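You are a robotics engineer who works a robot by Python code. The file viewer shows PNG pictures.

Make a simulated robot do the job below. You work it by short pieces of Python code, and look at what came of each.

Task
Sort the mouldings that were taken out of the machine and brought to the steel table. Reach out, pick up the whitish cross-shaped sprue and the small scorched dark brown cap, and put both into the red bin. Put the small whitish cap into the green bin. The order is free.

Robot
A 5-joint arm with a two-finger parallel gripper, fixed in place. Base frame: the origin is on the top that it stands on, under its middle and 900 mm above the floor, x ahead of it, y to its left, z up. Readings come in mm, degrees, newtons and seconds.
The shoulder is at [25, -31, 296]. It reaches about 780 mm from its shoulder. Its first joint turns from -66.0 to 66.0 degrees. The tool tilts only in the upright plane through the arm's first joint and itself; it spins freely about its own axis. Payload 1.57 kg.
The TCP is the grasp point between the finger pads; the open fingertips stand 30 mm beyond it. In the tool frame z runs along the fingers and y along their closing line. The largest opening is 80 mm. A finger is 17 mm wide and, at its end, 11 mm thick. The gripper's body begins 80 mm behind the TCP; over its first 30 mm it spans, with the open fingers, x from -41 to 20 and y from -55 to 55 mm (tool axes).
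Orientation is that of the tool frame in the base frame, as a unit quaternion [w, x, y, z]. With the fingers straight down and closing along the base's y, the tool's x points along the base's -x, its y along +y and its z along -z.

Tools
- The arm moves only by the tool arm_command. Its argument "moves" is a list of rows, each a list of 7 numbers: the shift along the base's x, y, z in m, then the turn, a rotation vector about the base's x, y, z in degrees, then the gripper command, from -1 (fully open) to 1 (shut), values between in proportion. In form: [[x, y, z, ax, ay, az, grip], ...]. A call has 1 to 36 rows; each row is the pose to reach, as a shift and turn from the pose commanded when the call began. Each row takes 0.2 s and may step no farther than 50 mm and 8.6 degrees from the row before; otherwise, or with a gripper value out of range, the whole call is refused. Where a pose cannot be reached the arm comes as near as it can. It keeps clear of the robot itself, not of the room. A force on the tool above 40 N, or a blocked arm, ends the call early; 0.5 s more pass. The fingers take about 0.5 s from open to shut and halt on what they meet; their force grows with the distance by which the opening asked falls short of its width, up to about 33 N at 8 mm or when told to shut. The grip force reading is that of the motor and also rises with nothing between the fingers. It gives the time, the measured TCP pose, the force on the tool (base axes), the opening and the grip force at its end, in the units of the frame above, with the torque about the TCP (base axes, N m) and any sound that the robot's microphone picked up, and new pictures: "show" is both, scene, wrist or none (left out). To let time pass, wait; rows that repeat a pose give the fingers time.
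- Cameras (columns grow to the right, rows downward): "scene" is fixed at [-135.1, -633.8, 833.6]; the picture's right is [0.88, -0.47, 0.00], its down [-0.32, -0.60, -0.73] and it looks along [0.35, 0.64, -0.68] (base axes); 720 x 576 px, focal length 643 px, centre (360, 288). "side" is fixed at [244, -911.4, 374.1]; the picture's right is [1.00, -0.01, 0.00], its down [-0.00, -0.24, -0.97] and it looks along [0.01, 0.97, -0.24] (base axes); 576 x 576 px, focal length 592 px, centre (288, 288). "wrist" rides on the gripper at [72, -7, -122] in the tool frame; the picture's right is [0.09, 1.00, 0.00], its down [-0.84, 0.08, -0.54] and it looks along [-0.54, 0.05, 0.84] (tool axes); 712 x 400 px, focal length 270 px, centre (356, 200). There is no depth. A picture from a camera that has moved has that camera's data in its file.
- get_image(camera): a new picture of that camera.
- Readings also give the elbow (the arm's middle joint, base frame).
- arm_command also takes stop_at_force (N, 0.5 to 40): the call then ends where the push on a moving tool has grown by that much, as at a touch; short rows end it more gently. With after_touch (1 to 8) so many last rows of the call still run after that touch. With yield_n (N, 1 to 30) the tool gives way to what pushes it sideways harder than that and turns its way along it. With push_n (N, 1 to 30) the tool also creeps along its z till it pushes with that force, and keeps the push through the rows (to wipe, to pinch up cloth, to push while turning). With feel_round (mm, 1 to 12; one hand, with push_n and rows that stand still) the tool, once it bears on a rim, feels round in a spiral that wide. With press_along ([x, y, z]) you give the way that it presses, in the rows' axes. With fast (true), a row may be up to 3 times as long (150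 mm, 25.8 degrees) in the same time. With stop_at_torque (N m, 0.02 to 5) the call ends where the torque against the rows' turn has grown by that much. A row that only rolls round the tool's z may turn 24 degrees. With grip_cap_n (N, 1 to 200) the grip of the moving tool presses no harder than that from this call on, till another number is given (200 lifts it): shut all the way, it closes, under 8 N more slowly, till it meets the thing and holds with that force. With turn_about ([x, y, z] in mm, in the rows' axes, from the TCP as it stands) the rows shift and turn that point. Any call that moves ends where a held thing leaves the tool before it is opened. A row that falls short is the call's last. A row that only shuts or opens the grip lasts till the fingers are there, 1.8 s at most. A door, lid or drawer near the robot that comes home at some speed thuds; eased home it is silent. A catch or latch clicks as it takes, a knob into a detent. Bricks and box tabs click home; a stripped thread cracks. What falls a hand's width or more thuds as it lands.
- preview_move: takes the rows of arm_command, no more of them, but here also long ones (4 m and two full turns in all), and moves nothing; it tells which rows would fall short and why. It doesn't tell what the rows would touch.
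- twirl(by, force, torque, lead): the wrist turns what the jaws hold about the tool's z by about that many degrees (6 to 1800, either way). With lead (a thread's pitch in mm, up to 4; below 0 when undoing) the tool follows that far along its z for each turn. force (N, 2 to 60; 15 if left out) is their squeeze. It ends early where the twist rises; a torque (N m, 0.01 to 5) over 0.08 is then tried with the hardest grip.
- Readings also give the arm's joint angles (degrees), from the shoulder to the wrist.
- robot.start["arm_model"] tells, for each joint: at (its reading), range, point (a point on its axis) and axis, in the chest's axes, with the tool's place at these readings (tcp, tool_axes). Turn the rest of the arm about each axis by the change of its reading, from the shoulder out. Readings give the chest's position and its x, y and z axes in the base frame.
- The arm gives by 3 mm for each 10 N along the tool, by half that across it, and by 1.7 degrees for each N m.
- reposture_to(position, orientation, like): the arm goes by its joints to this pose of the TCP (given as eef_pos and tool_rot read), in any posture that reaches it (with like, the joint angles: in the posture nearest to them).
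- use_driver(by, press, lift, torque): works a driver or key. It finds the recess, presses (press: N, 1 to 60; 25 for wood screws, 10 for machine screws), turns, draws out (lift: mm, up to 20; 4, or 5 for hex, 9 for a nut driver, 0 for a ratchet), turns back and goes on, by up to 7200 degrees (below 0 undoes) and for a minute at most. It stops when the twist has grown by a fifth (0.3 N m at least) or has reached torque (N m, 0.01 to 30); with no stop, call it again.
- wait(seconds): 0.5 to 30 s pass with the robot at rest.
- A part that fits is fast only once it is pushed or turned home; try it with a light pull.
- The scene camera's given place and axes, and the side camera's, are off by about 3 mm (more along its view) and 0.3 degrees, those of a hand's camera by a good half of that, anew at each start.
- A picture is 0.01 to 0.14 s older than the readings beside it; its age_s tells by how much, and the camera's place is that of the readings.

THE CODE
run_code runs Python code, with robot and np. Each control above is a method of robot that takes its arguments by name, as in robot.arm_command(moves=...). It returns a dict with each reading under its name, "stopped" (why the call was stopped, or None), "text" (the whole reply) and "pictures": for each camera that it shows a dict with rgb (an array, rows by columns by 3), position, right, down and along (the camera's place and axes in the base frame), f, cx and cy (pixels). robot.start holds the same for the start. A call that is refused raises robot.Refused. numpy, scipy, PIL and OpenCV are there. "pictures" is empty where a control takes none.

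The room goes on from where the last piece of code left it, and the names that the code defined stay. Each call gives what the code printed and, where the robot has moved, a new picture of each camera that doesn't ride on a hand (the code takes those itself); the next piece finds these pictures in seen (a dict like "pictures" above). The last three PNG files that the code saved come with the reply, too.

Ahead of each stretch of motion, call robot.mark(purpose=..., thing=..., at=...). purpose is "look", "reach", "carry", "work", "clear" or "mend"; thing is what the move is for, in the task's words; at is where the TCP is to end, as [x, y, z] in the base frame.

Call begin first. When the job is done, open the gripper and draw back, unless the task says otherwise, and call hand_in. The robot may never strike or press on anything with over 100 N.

Request:
begin()

```text
The code runs in /workdir/runs/start0.
clock: 0.0
eef_pos: [269.5, -339.5, 342.8]
tool_rot: [-0.001, 0.0, 1.0, 0.0]
contact_force: [0.6, 0.4, -0.5]
wrist_torque: [0.03, -0.03, 0.02]
finger_gap: 80.2
gripper_force: 0.0
joint angles: [51.6, 15.2, 0.0, 75.5, 0.0, 89.2, -51.6]
elbow: [82.4, -100.7, 535.2]
chest position: [-0.7, -0.5, 296.3]
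chest axes: [[1.0, 0.0, 0.0], [0.0, 1.0, 0.0], [0.0, 0.0, 1.0]]
at 0 s; pictures: scene, side
```

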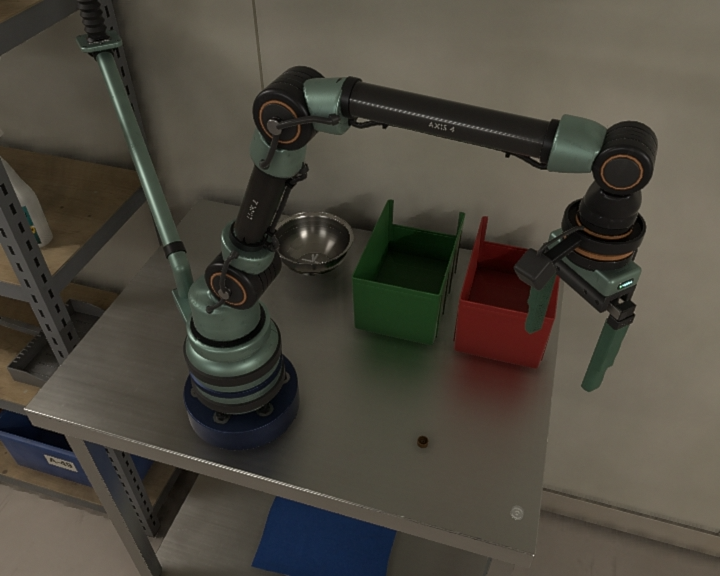

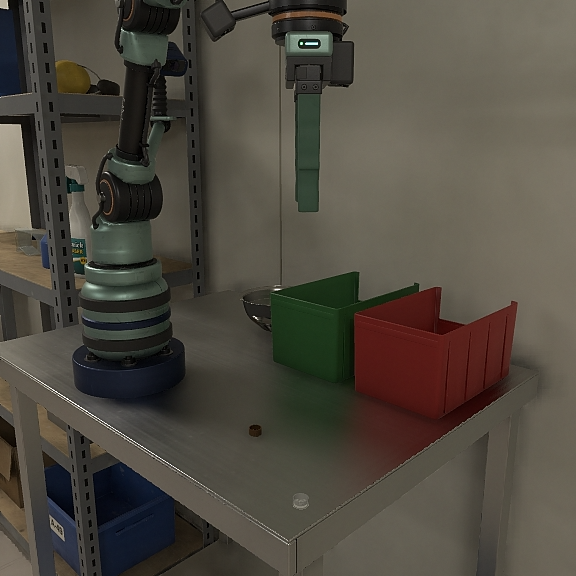

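```python
from PIL import Image
import json
print({k:v for k,v in robot.start.items() if k not in ('pictures','text')})
P={}
for c in ('scene','side','wrist'):
    r=robot.get_image(camera=c)
    P[c]=r['pictures'][c]
    print(c,{k:v for k,v in P[c].items() if k!='rgb'})
def crop(p,box,s,name):
    im=Image.fromarray(np.asarray(p['rgb']).astype(np.uint8)).crop(box)
    im=im.resize((im.width*s,im.height*s),Image.BICUBIC); im.save(name)
crop(P['scene'],(260,195,370,295),9,'a.png')
crop(P['side'],(220,260,320,350),9,'b.png')
crop(P['wrist'],(0,0,712,400),2,'c.png')
```

```text
{'stopped': None, 'clock': 0.0, 'eef_pos': [269.5, -339.5, 342.8], 'tool_rot': [-0.001, 0.0, 1.0, 0.0], 'contact_force': [0.6, 0.4, -0.5], 'wrist_torque': [0.03, -0.03, 0.02], 'finger_gap': 80.2, 'gripper_force': 0.0, 'joint angles': [51.6, 15.2, 0.0, 75.5, 0.0, 89.2, -51.6], 'elbow': [82.4, -100.7, 535.2], 'chest position': [-0.7, -0.5, 296.3], 'chest axes': [[1.0, 0.0, 0.0], [0.0, 1.0, 0.0], [0.0, 0.0, 1.0]], 'arm_model': {'at': [51.55, 15.23, 0.0, 75.51, 0.0, 89.25, -51.56], 'range': [[-64.0, 64.0], [-84.0, 118.0], [0.0, 0.0], [2.0, 147.0], [0.0, 0.0], [-107.0, 124.0], [-172.0, 172.0]], 'point': [[0.0, 0.0, -106.0], [24.9, -31.3, 0.0], [37.5, -47.2, 74.6], [81.3, -102.4, 242.3], [141.6, -178.4, 264.9], [269.5, -339.4, 262.2], [269.5, -339.4, 202.2]], 'axis': [[0.0, 0.0, -1.0], [0.7832, 0.6218, 0.0], [0.0, 0.0, 0.0], [0.7832, 0.6218, 0.0], [0.0, 0.0, 0.0], [0.7832, 0.6218, 0.0], [0.0001, -0.0001, -1.0]], 'slides': [False, False, False, False, False, False, False], 'tcp': [269.5, -339.4, 47.2], 'tool_axes': [[-1.0, 0.0, -0.0001], [0.0, 1.0, -0.0001], [0.0001, -0.0001, -1.0]]}}
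scene {'position': array([-135.1, -633.8,  833.6]), 'right': array([ 0.8807, -0.4737,  0.    ]), 'down': array([-0.3236, -0.6015, -0.7304]), 'along': array([ 0.346 ,  0.6432, -0.683 ]), 'f': 642.8, 'cx': 360.0, 'cy': 288.0, 'age_s': 0.12}
side {'position': array([ 244. , -911.4,  374.1]), 'right': array([ 0.9999, -0.0144,  0.    ]), 'down': array([-0.0035, -0.2432, -0.97  ]), 'along': array([ 0.0139,  0.9699, -0.2433]), 'f': 591.6, 'cx': 288.0, 'cy': 288.0, 'age_s': 0.084}
wrist {'position': array([ 197.9, -346. ,  466.2]), 'right': array([-9.120e-02,  9.958e-01, -4.000e-04]), 'down': array([0.8369, 0.0769, 0.5421]), 'along': array([ 0.5399,  0.0492, -0.8403]), 'f': 269.7, 'cx': 356.0, 'cy': 200.0, 'age_s': 0.024}
at 0 s; pictures: a.png, b.png, c.png
```

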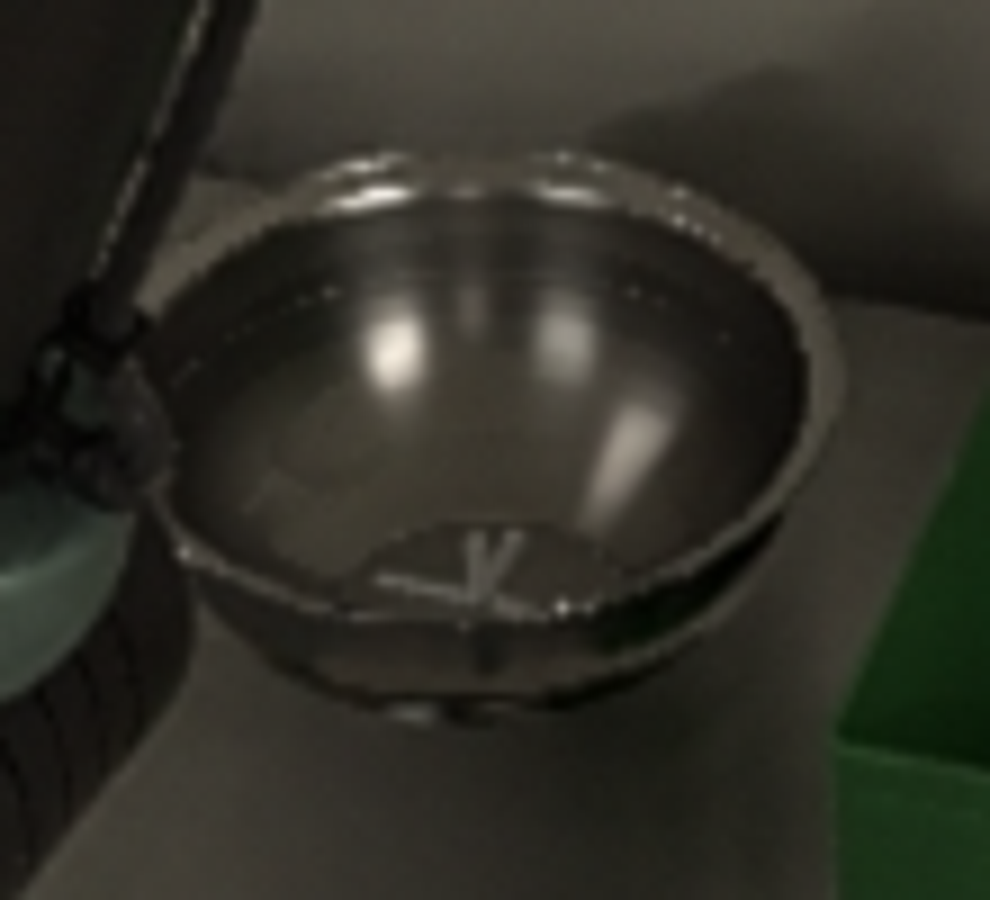

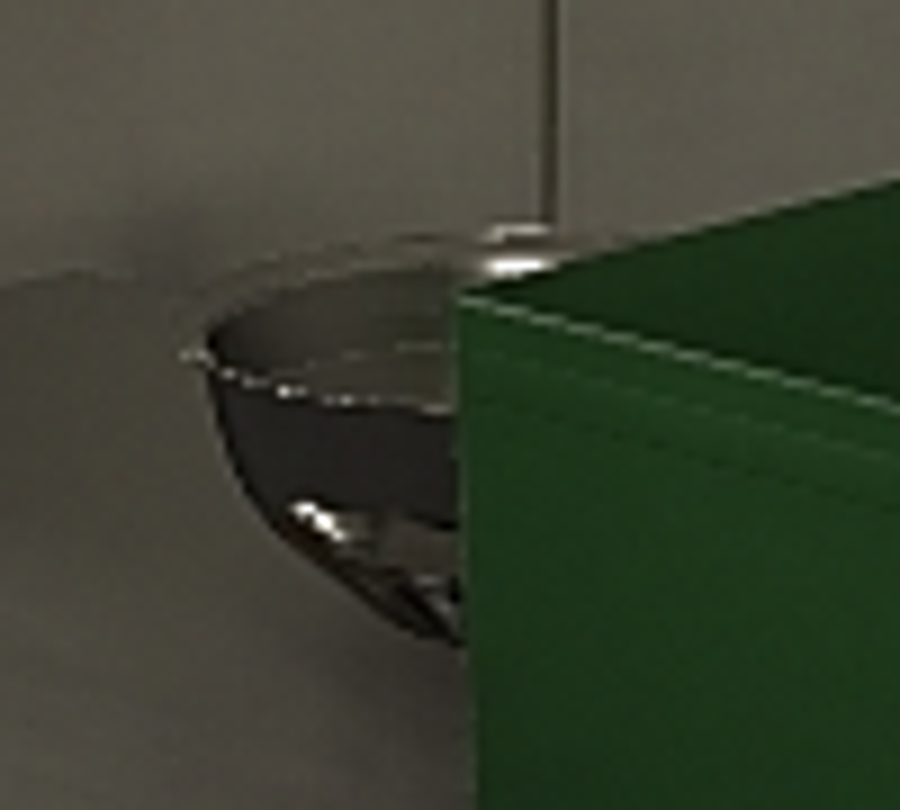

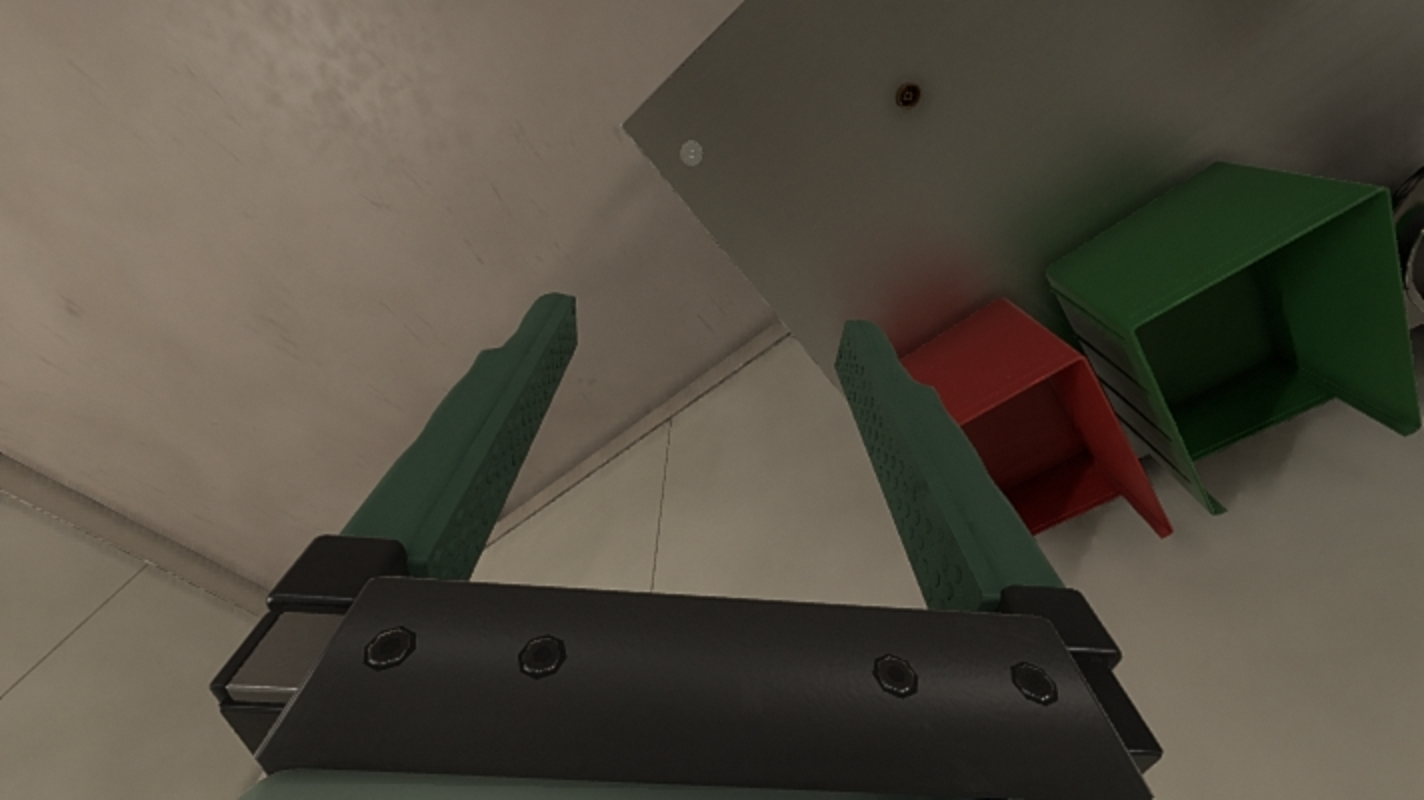

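```python
def tiles(items,name,half=16,s=14):
    ims=[]
    for p,(u,v) in items:
        im=Image.fromarray(np.asarray(p['rgb']).astype(np.uint8)).crop((u-half,v-half,u+half,v+half))
        a=np.asarray(im).astype(float); a=np.clip(a*1.7,0,255).astype(np.uint8)
        ims.append(Image.fromarray(a).resize((2*half*s,2*half*s),Image.BICUBIC))
    W=Image.new('RGB',(sum(i.width for i in ims),ims[0].height))
    x=0
    for i in ims: W.paste(i,(x,0)); x+=i.width
    W.save(name)
tiles([(P['scene'],(423,442)),(P['side'],(255,431)),(P['wrist'],(454,48))],'a.png')
tiles([(P['scene'],(517,513)),(P['side'],(301,500)),(P['wrist'],(346,76))],'b.png')
crop(P['scene'],(330,180,580,400),5,'c.png')
```

```text
at 0 s; pictures: a.png, b.png, c.png
```

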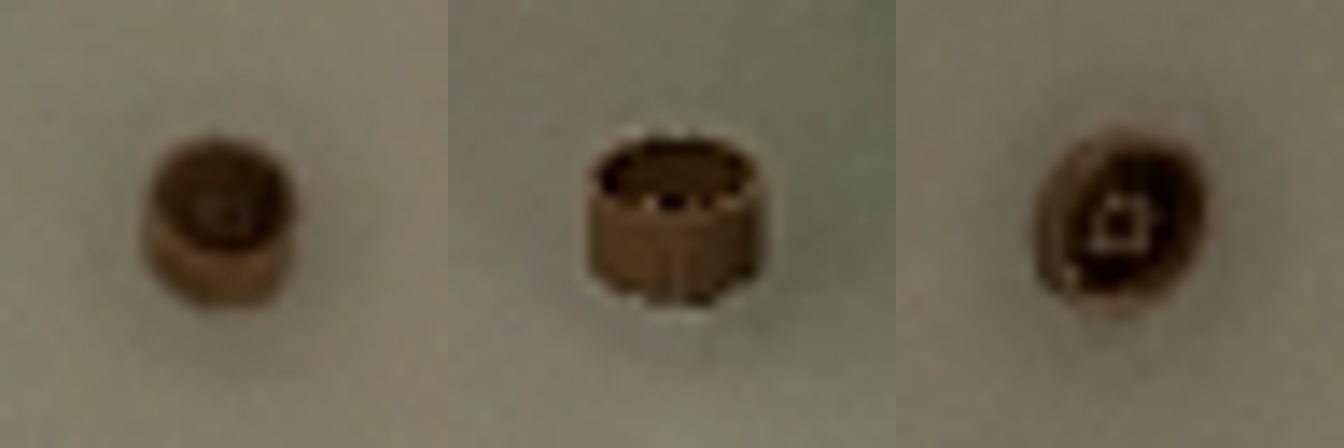

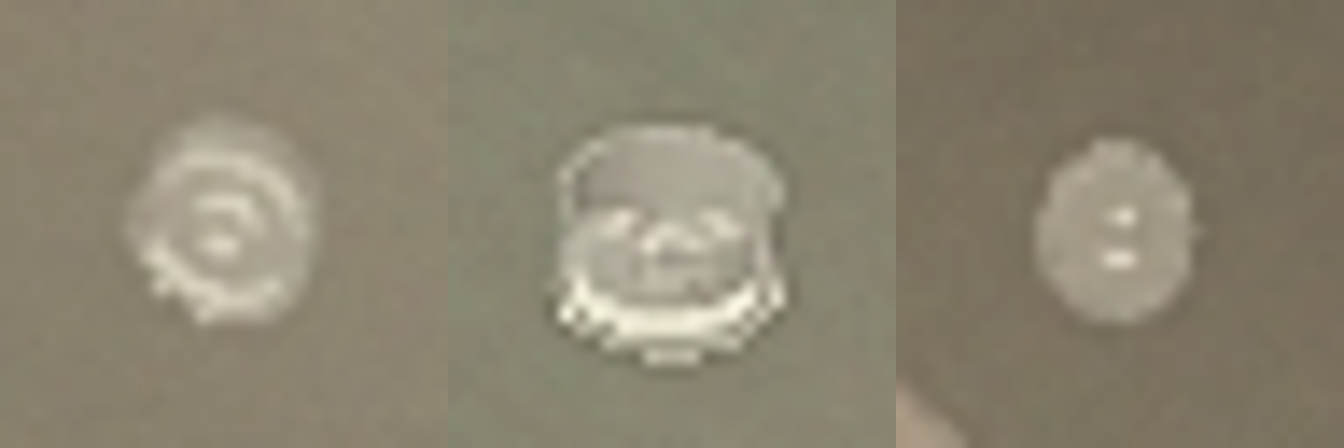

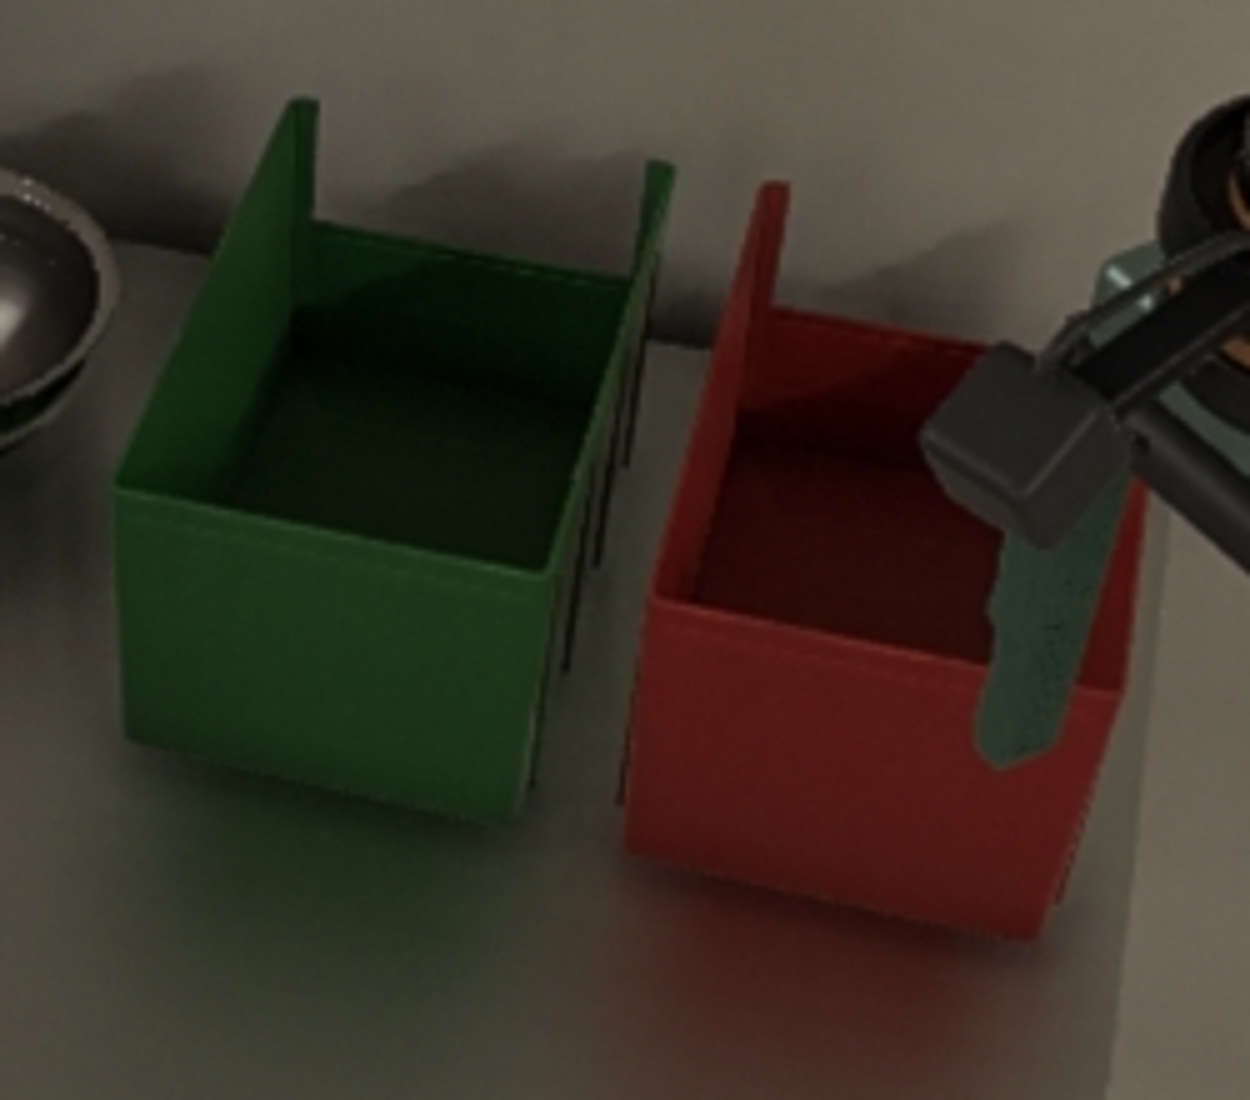

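```python
def ray(p,u,v):
    d=np.array(p['along'])+np.array(p['right'])*(u-p['cx'])/p['f']+np.array(p['down'])*(v-p['cy'])/p['f']
    return np.array(p['position'],float),d/np.linalg.norm(d)
def tri(obs):
    A=np.zeros((3,3));b=np.zeros(3);R=[]
    for p,(u,v) in obs:
        o,d=ray(p,u,v);M=np.eye(3)-np.outer(d,d);A+=M;b+=M@o;R.append((o,M))
    x=np.linalg.solve(A,b)
    return x.round(1),[round(float(np.linalg.norm(M@(x-o))),1) for o,M in R]
def onz(p,u,v,z):
    o,d=ray(p,u,v);return (o+d*(z-o[2])/d[2]).round(1)
def proj(p,x):
    d=np.array(x,float)-p['position'];z=d@p['along']
    return np.array([p['cx']+p['f']*(d@p['right'])/z,p['cy']+p['f']*(d@p['down'])/z])
S,D,W=P['scene'],P['side'],P['wrist']
br=[(S,(407+219/14,426+222/14)),(D,(239+(676-448)/14,415+221/14)),(W,(438+(1121-896)/14,32+222/14))]
wh=[(S,(501+222/14,497+220/14)),(D,(285+(670-448)/14,484+238/14)),(W,(330+(1116-896)/14,60+231/14))]
for n,o in (('brown',br),('white',wh)):
    print(n,tri(o),[onz(p,*uv,5) for p,uv in o])
sc=lambda x,y:(330+x/5,180+y/5)
print('green top')
print(tri([(S,sc(118,485)),(D,(271.3,292.5)),(W,(1388/2,188/2))]))
print(tri([(S,sc(547,574)),(D,(342,311)),(W,(1135/2,328/2))]))
print(tri([(S,sc(298,100)),(D,(357,272)),(W,(1416/2,432/2))]))
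print(tri([(S,sc(668,163)),(D,(418,283)),(W,(1215/2,514/2))]))
print('red top')
print(tri([(S,sc(655,598)),(D,(355,314)),(W,(1085/2,358/2))]))
print(tri([(S,sc(1122,692)),(D,(446,337))]))
print(tri([(S,sc(770,183)),(D,(439,287)),(W,(1170/2,535/2))]))
print('bottom',tri([(S,sc(127,738)),(D,(274,361)),(W,(1219/2,162/2))]),tri([(S,sc(627,850)),(D,(355,392)),(W,(1003/2,297/2))]),tri([(S,sc(1038,938)),(D,(440,420))]))
print('table corner',tri([(S,(534,555)),(D,(292,541)),(W,(622/2,126/2))]))
print('bowl left rim', onz(D,220+185/9,260+345/9,60))
for z in (50,55,60,65,70):
    pts=[onz(S,260+x/9,195+y/9,z) for x,y in [(845,370),(470,150),(470,622),(185,555),(690,195),(750,535),(230,230)]]
    pts=np.array(pts)[:,:2]
    A=np.c_[2*pts,np.ones(len(pts))];s=np.linalg.lstsq(A,(pts**2).sum(1),rcond=None)[0]
    r=np.sqrt(s[2]+s[0]**2+s[1]**2)
    print(z,s[:2].round(1),r.round(1),proj(D,[s[0]-r,s[1],z]), (220+185/9,260+345/9))
print('sprue',onz(S,260+478/9,195+598/9,4),onz(S,260+378/9,195+578/9,4),onz(S,260+517/9,195+535/9,4))
```

```text
brown (array([ 210.9, -194.3,   -1.5]), [1.8, 0.2, 1.9]) [array([ 207.2, -196.2,    5. ]), array([ 211.3, -206.3,    5. ]), array([ 211.8, -198. ,    5. ])]
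white (array([ 2.651e+02, -3.540e+02, -3.000e-01]), [3.1, 0.7, 2.7]) [array([ 260.3, -353.6,    5. ]), array([ 265.4, -362. ,    5. ]), array([ 265.8, -356.2,    5. ])]
green top
(array([229.5,  67. , 121.1]), [1.0, 0.2, 1.2])
(array([337.4, -29.7, 114. ]), [2.0, 3.6, 1.8])
(array([396.9, 231.7, 119.1]), [3.2, 0.6, 2.7])
(array([494.3, 125.3, 122.2]), [2.6, 0.4, 2.7])
red top
(array([357.4, -60.3, 119.9]), [1.7, 0.5, 2.0])
(array([ 464.8, -161.4,  116.1]), [2.2, 2.2])
(array([524.9, 102. , 119.7]), [4.1, 1.6, 2.4])
bottom (array([233.8,  68.4,  -4.5]), [0.8, 0.5, 1.1]) (array([361.7, -60.1,  -6.1]), [0.3, 1.4, 1.7]) (array([ 465.7, -156.3,   -8.1]), [2.5, 2.5])
table corner (array([ 252.5, -409.7,   -7.9]), [4.1, 2.7, 2.7])
bowl left rim [163.9 255.5  60. ]
50 [249.3 275.9] 80.7 [243.45698083 300.45385039] (240.55555555555554, 298.3333333333333)
55 [246.8 270.1] 80.2 [242.30371324 298.86540422] (240.55555555555554, 298.3333333333333)
60 [244.3 264.3] 79.7 [241.15023155 297.25561661] (240.55555555555554, 298.3333333333333)
65 [241.9 258.5] 79.2 [239.98344182 295.62652482] (240.55555555555554, 298.3333333333333)
70 [239.4 252.7] 78.7 [238.77375587 293.98176526] (240.55555555555554, 298.3333333333333)
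sprue [239.9 259.1   4. ] [223.4 275.6   4. ] [256.7 274.4   4. ]
at 0 s; pictures: none, as the robot has not moved
```

```python
from scipy.interpolate import PchipInterpolator
from scipy.ndimage import gaussian_filter1d
cmd={'p':np.array([269.5,-339.5,342.8]),'yaw':0.0,'gap':80.0}
G=lambda gap: float(np.clip(1-2*gap/80,-1,1))
def plan(wps,yaw=None,gap=None,vmax=44,acc=16,round_=25,yaw_span=(0,1),gap_span=(0,1)):
    pts=np.array([cmd['p']]+[np.array(w,float) for w in wps])
    s=np.r_[0,np.cumsum(np.linalg.norm(np.diff(pts,axis=0),axis=1))]
    n=max(int(s[-1]),2)+1; t=np.linspace(0,s[-1],n)
    C=np.stack([np.interp(t,s,pts[:,i]) for i in range(3)],1)
    if len(wps)>1 and round_>0:
        k=min(n-1,int(4*round_))
        E=np.vstack([2*C[0]-C[k:0:-1],C,2*C[-1]-C[-2:-k-2:-1]])
        C=gaussian_filter1d(E,round_,axis=0,mode='nearest')[k:k+n]; C[0]=pts[0]; C[-1]=pts[-1]
    s=np.r_[0,np.cumsum(np.linalg.norm(np.diff(C,axis=0),axis=1))]; L=s[-1]
    yaw=cmd['yaw'] if yaw is None else yaw; gap=cmd['gap'] if gap is None else gap
    N=1
    while True:
        i=np.arange(N); v=np.minimum(vmax,np.minimum(acc*(i+0.6),0.8*acc*(N-i-0.5)))
        if v.sum()>=L:
            f=np.cumsum(v)/v.sum()
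            fy=np.clip((f-yaw_span[0])/(yaw_span[1]-yaw_span[0]),0,1)
            if np.abs(np.diff(np.r_[0,fy])*(yaw-cmd['yaw'])).max()<8.4: break
        N+=1
    fg=np.clip((f-gap_span[0])/(gap_span[1]-gap_span[0]),0,1)
    Q=np.stack([np.interp(f*L,s,C[:,i]) for i in range(3)],1)
    rows=[[*map(float,(Q[j]-cmd['p'])/1000),0.,0.,float(fy[j]*(yaw-cmd['yaw'])),G(cmd['gap']+fg[j]*(gap-cmd['gap']))] for j in range(N)]
    return rows,{'p':pts[-1].copy(),'yaw':yaw,'gap':gap},Q
def rep(r):
    print({k:r.get(k) for k in ('stopped','clock','eef_pos','tool_rot','contact_force','finger_gap','gripper_force','joint angles')})
    for l in r['text'].splitlines():
        if 'sound' in l.lower() or 'heard' in l.lower() or 'short' in l.lower(): print('  >>',l)
def run(rows,end,**kw):
    r=robot.arm_command(moves=rows,**kw); rep(r)
    if r['stopped'] is None: cmd.update(end)
    else: print(r['text'])
    return r
def save(p,name,s=2,gain=1.3):
    a=np.clip(np.asarray(p['rgb']).astype(float)*gain,0,255).astype(np.uint8)
    im=Image.fromarray(a); im.resize((im.width*s,im.height*s),Image.BICUBIC).save(name)
rows,end,Q=plan([[265,-355.5,85]],gap=44)
print(robot.preview_move(moves=rows)['text'])
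robot.mark(purpose='reach',thing='small whitish cap',at=[265,-355.5,32])
r=run(rows,end,show='wrist')
W1=r['pictures']['wrist']; W1=robot.get_image(camera='wrist')['pictures']['wrist']; save(W1,'a.png')
print(proj(W1,[265,-355.5,5]))
```

```text
every row is in reach
{'stopped': None, 'clock': 2.2, 'eef_pos': [263.7, -355.4, 85.0], 'tool_rot': [-0.001, 0.0, 1.0, 0.001], 'contact_force': [-0.5, 0.4, -0.3], 'finger_gap': 44.0, 'gripper_force': 0.0, 'joint angles': [53.4, 35.3, 0.0, 98.4, 0.0, 46.4, -53.4]}
[356.21191355 137.57846552]
at 2 s; pictures: scene, side, a.png
```

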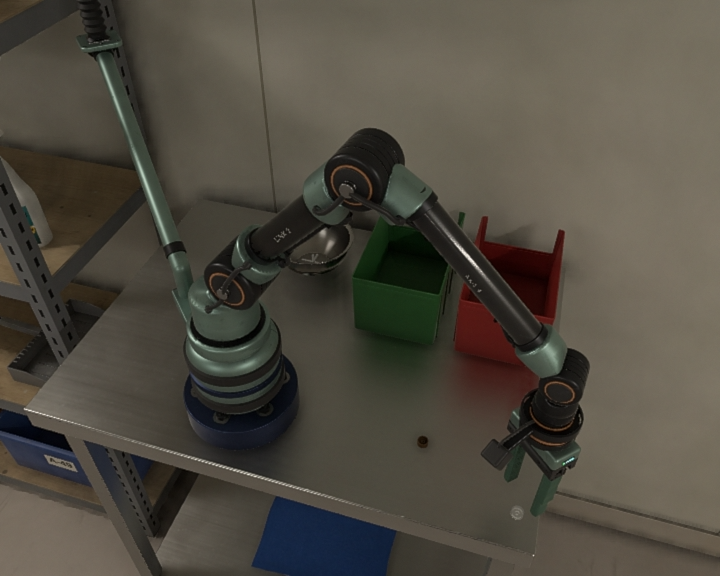

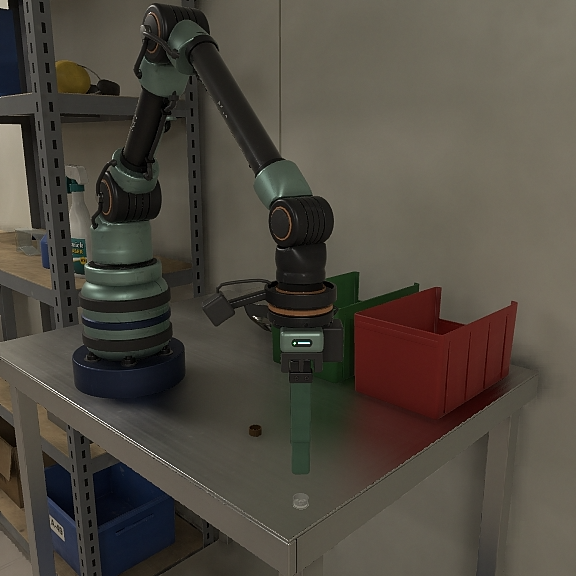

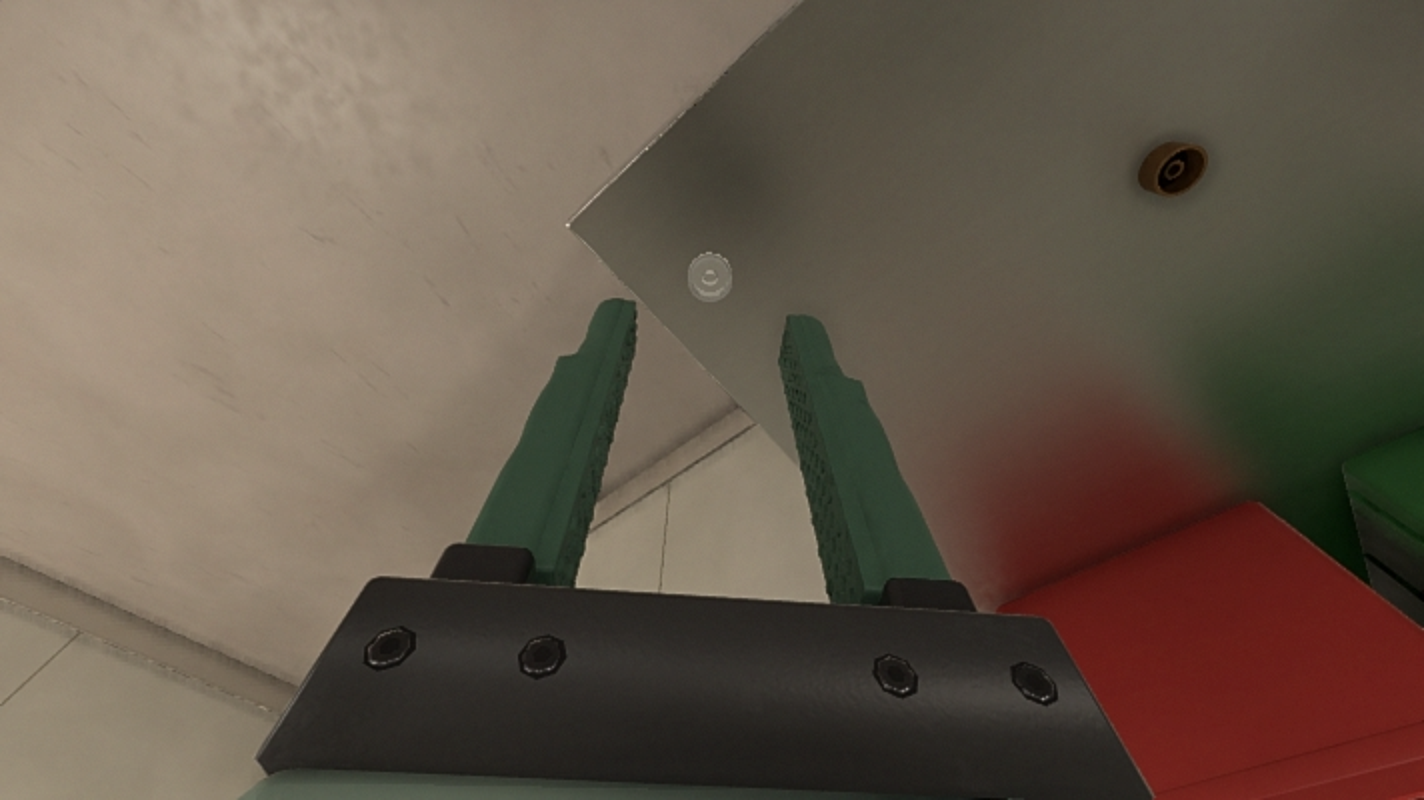

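```python
print('white',tri([wh[2],(W1,(710/2,277/2))]),onz(W1,355,138.5,5))
print('brown',tri([br[2],(W1,(1173/2,168/2))]),onz(W1,1173/2,84,5))
print('corner',tri([(W,(311,63)),(W1,(567/2,226/2))]))
print('red bottom',tri([(W,(1003/2,297/2)),(W1,(1255/2,501/2))]))
e=np.array(r['eef_pos'])
for sx in(-8.5,8.5):
  for sy in(-33,-22,22,33):
    x=e+[sx,sy,-30];print(sx,sy,(proj(W1,x)*2).round(1),proj(seen['side'],x).round(1),proj(seen['scene'],x).round(1))
crop(seen['side'],(260,440,340,520),12,'a.png');crop(seen['scene'],(490,455,570,535),12,'b.png');crop(W1,(280,110,430,210),8,'c.png')
```

```text
white (array([ 265.8, -356.3,    5.1]), [0.1, 0.1]) [ 265.8 -356.4    5. ]
brown (array([ 211.6, -197.9,    5. ]), [0.2, 0.2]) [ 211.4 -197.9    5. ]
corner (array([ 251.6, -410.9,    4. ]), [0.3, 0.3])
red bottom (array([360.3, -65.3,   2.8]), [0.1, 0.1])
-8.5 -33 [606.4 291.7] [291.7 472.3] [537.3 517.8]
-8.5 -22 [643.3 294.9] [291.5 466.4] [531.8 510.7]
-8.5 22 [788.3 307.4] [290.7 444.5] [510.6 483.6]
-8.5 33 [823.9 310.5] [290.5 439.5] [505.5 477.1]
8.5 -33 [607.1 342.6] [308.9 472.2] [547.7 511.9]
8.5 -22 [642.  345.4] [308.4 466.2] [542.1 504.9]
8.5 22 [779.4 356.7] [306.4 444.4] [520.6 478.2]
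8.5 33 [813.1 359.4] [306.  439.4] [515.5 471.8]
at 2 s; pictures: a.png, b.png, c.png
```

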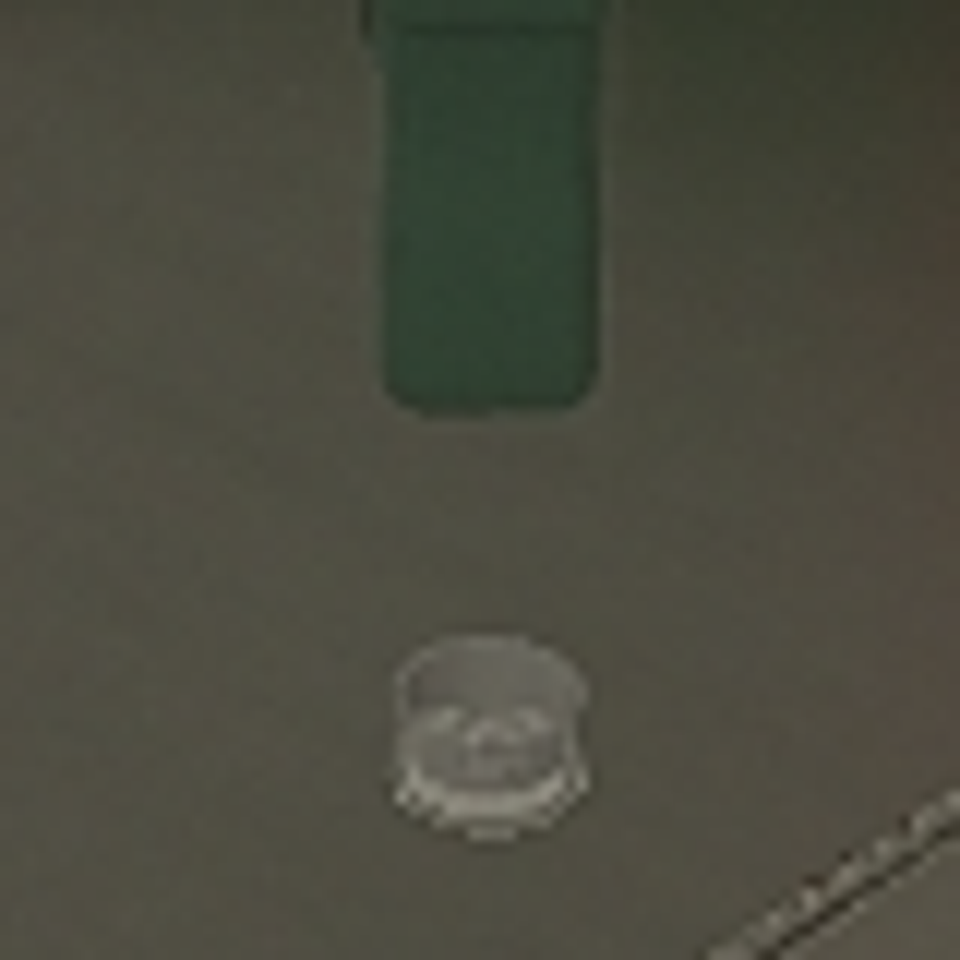

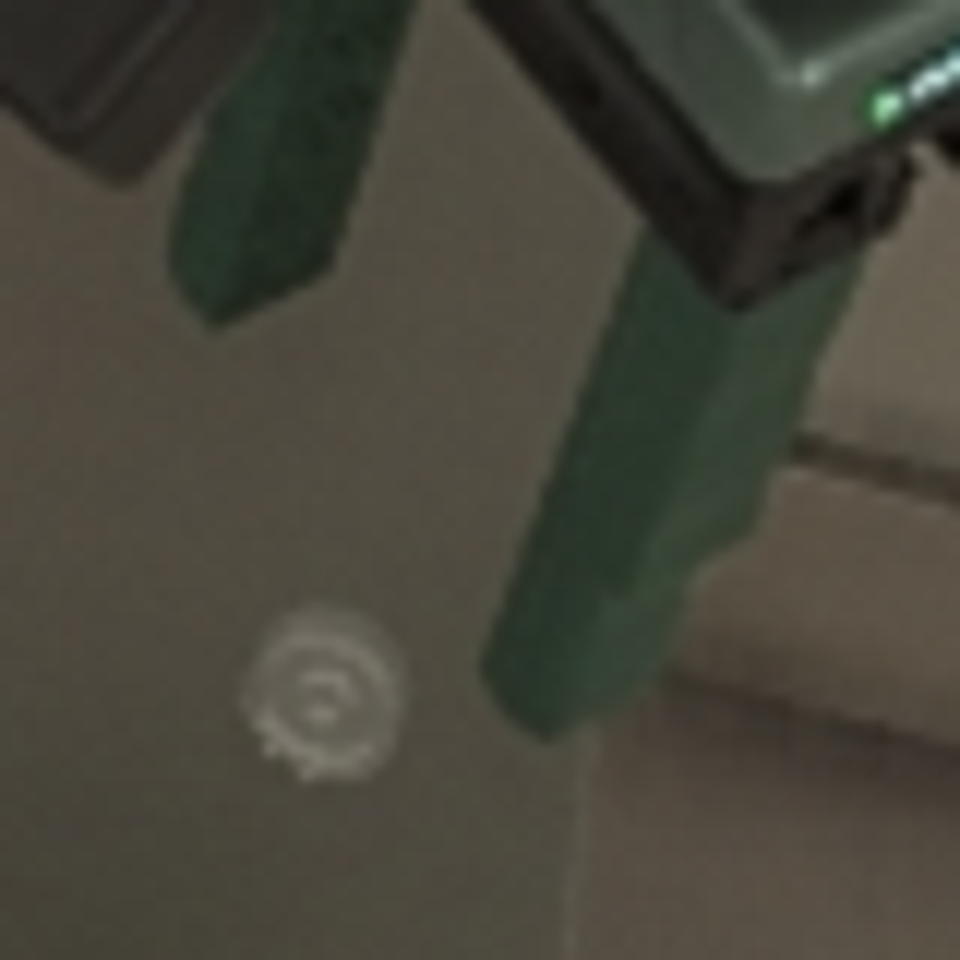

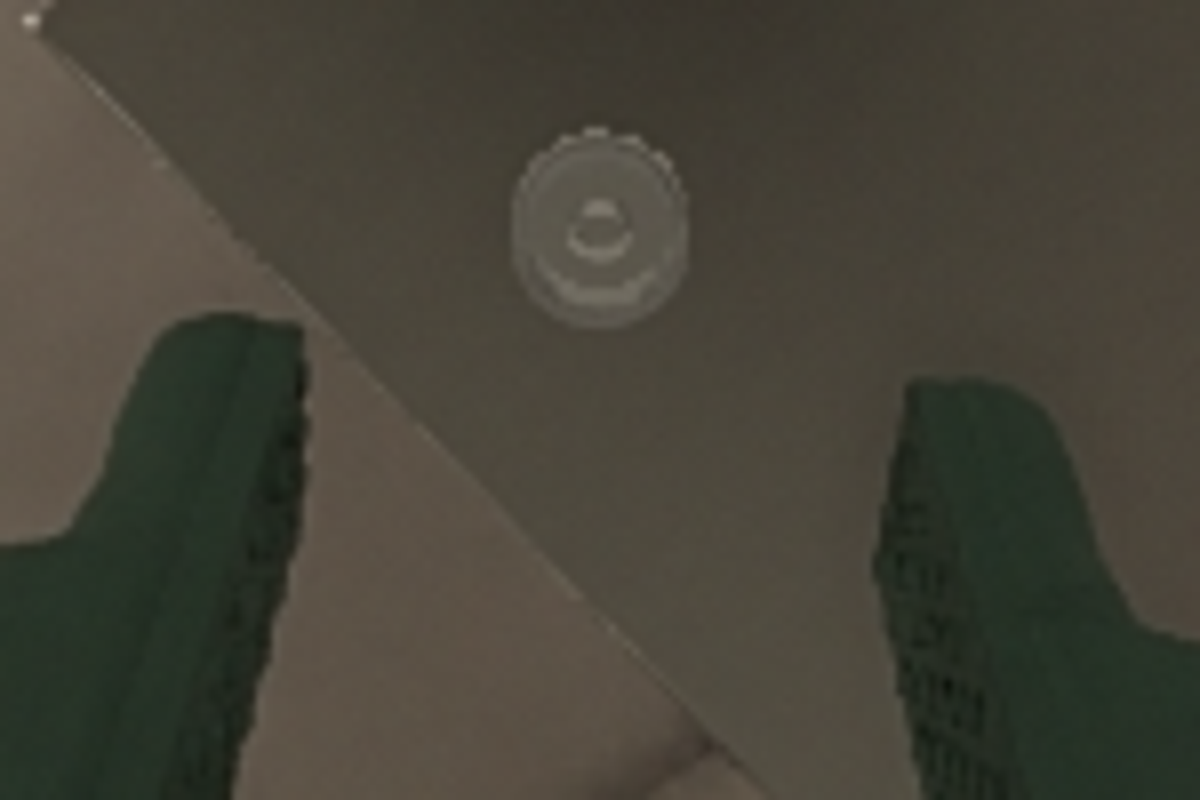

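```python
robot.mark(purpose='reach',thing='small whitish cap',at=[265,-355.5,32.3])
rows,end,Q=plan([[265,-355.5,32.3]],gap=34)
rows.append(rows[-1][:6]+[1.0]); end['gap']=0.0
r=run(rows,end,grip_cap_n=12,show='wrist')
crop(r['pictures']['wrist'],(280,110,430,210),8,'c.png')
```

```text
{'stopped': None, 'clock': 5.5, 'eef_pos': [266.5, -355.6, 33.6], 'tool_rot': [-0.002, 0.0, 1.0, 0.001], 'contact_force': [-0.1, 0.0, 0.4], 'finger_gap': 16.2, 'gripper_force': 9.6, 'joint angles': [53.3, 43.5, 0.0, 97.1, 0.0, 39.5, -53.3]}
at 5 s; pictures: scene, side, c.png
```

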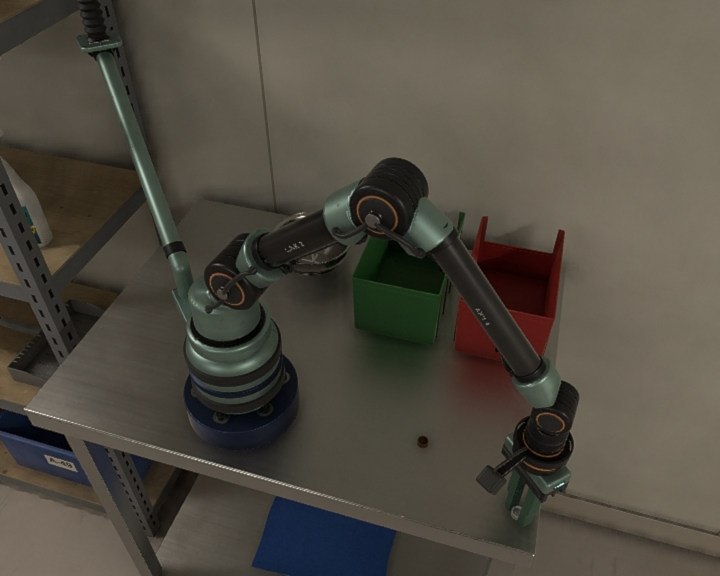

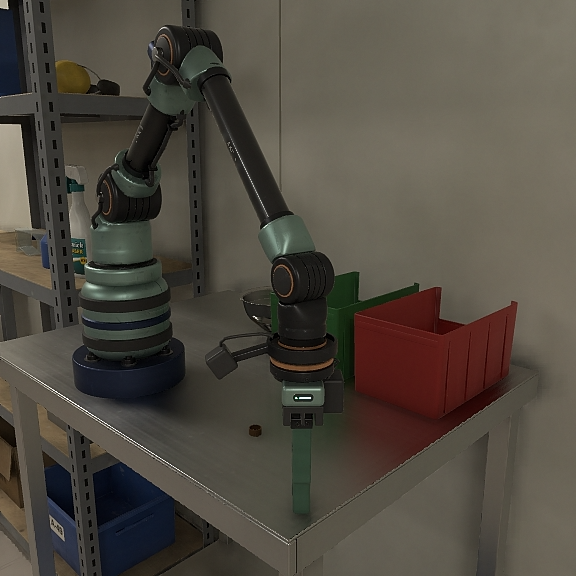

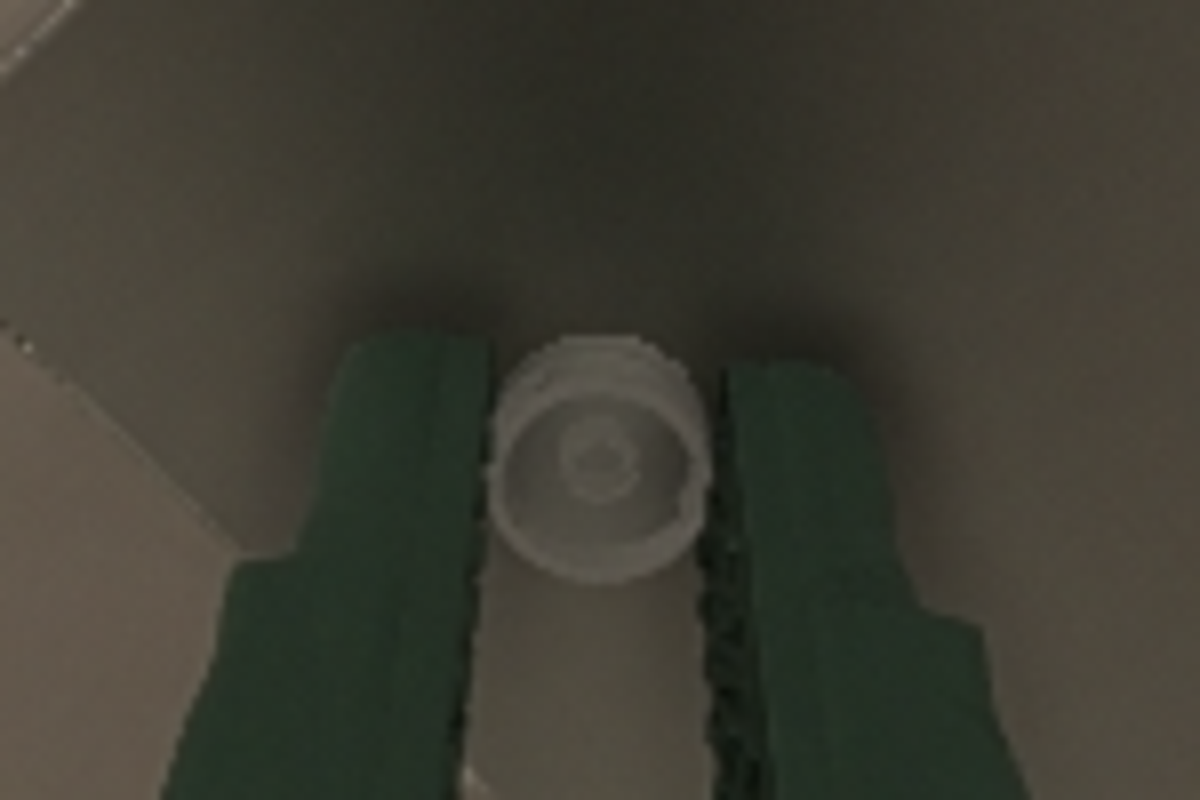

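```python
rows,end,Q=plan([[265,-352,120],[298,-190,215],[358,90,215],[358,90,165]],yaw=45,yaw_span=(0.1,0.9))
print(len(rows),robot.preview_move(moves=rows)['text'])
robot.mark(purpose='carry',thing='small whitish cap',at=[358,90,39])
r=run(rows,end)
W2=robot.get_image(camera='wrist')['pictures']['wrist']; save(W2,'a.png',gain=1.6)
print(proj(W2,[358,90,4])*2,proj(W2,[243,262,4])*2)
```

```text
17 every row is in reach
{'stopped': None, 'clock': 9.4, 'eef_pos': [357.9, 90.8, 165.6], 'tool_rot': [-0.001, -0.384, 0.923, -0.001], 'contact_force': [-0.2, 0.4, -0.4], 'finger_gap': 15.6, 'gripper_force': 10.1, 'joint angles': [-14.2, 11.3, 0.0, 115.7, 0.0, 53.1, -30.9]}
[713.95129983 220.81316745] [1058.79354495  325.97375156]
at 9 s; pictures: scene, side, a.png
```

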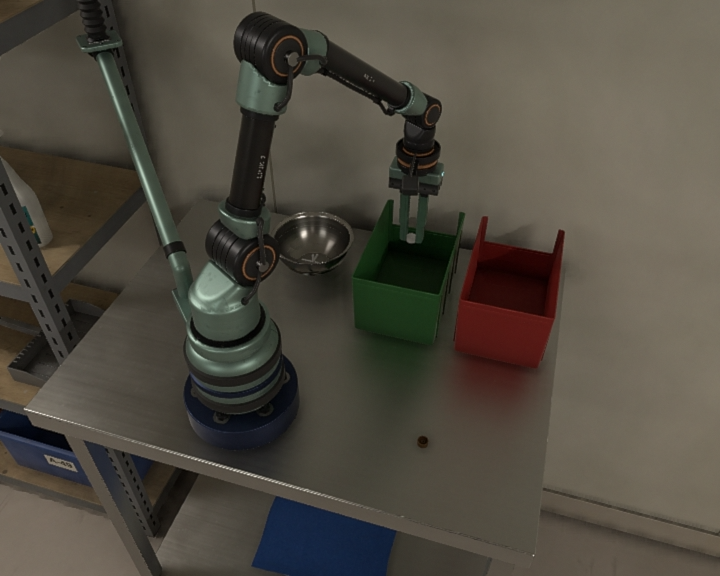

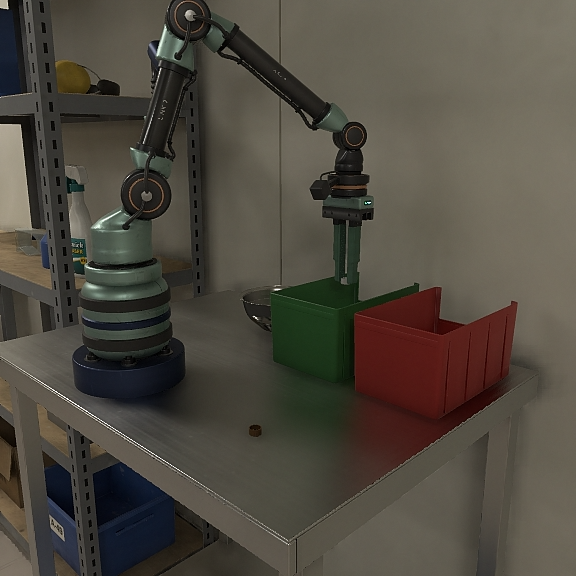

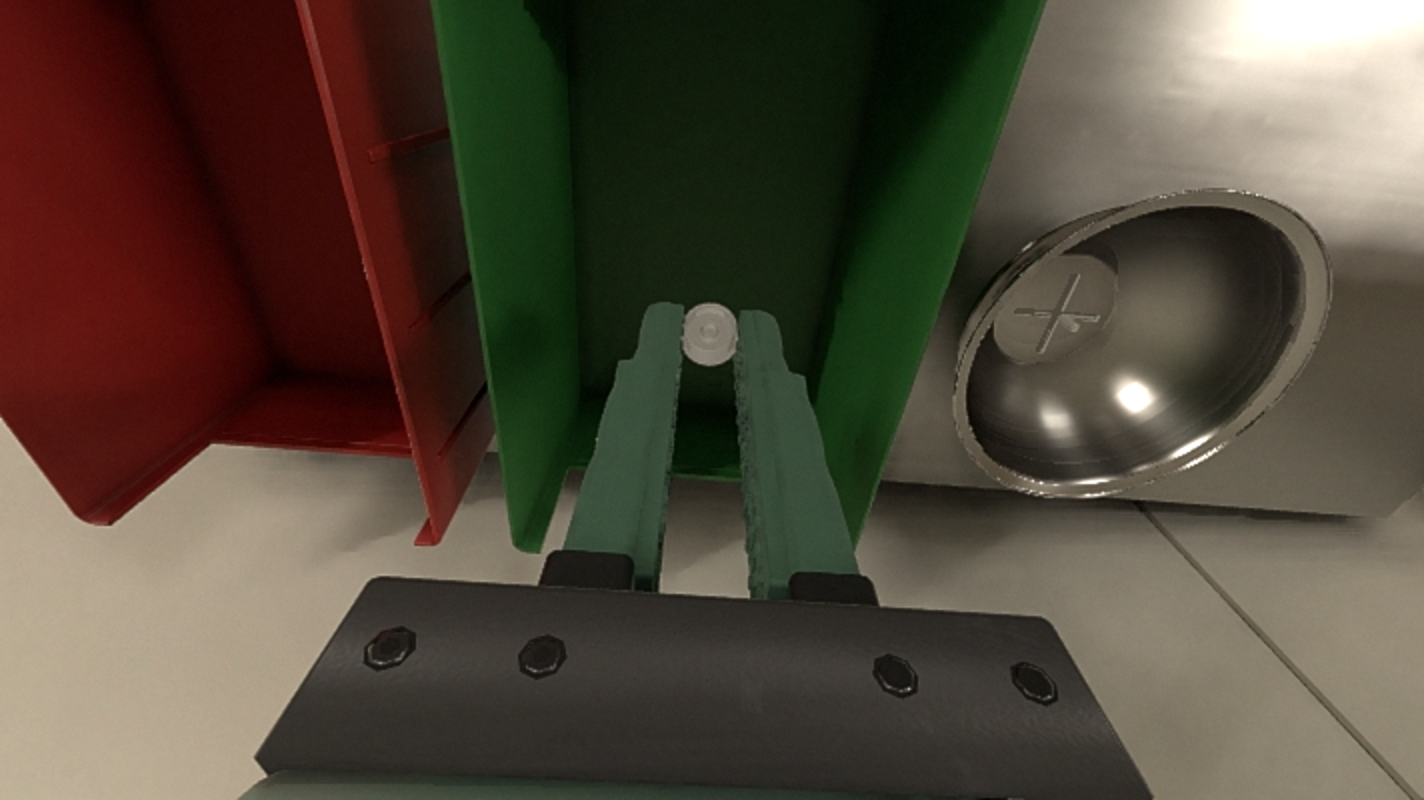

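```python
robot.mark(purpose='carry',thing='small whitish cap',at=[358,90,40])
rows,end,Q=plan([[358,90,40]])
r=run(rows,end)
W3=robot.get_image(camera='wrist')['pictures']['wrist']; save(W3,'a.png',gain=1.6)
tiles([(W2,(529,157)),(S,(313,258))],'b.png',half=30,s=12)
```

```text
{'stopped': None, 'clock': 11.1, 'eef_pos': [359.1, 90.2, 40.0], 'tool_rot': [-0.001, -0.384, 0.923, -0.001], 'contact_force': [-0.2, 0.7, -0.1], 'finger_gap': 15.6, 'gripper_force': 9.4, 'joint angles': [-14.0, 31.6, 0.0, 117.8, 0.0, 30.7, -31.1]}
at 11 s; pictures: scene, side, a.png, b.png
```

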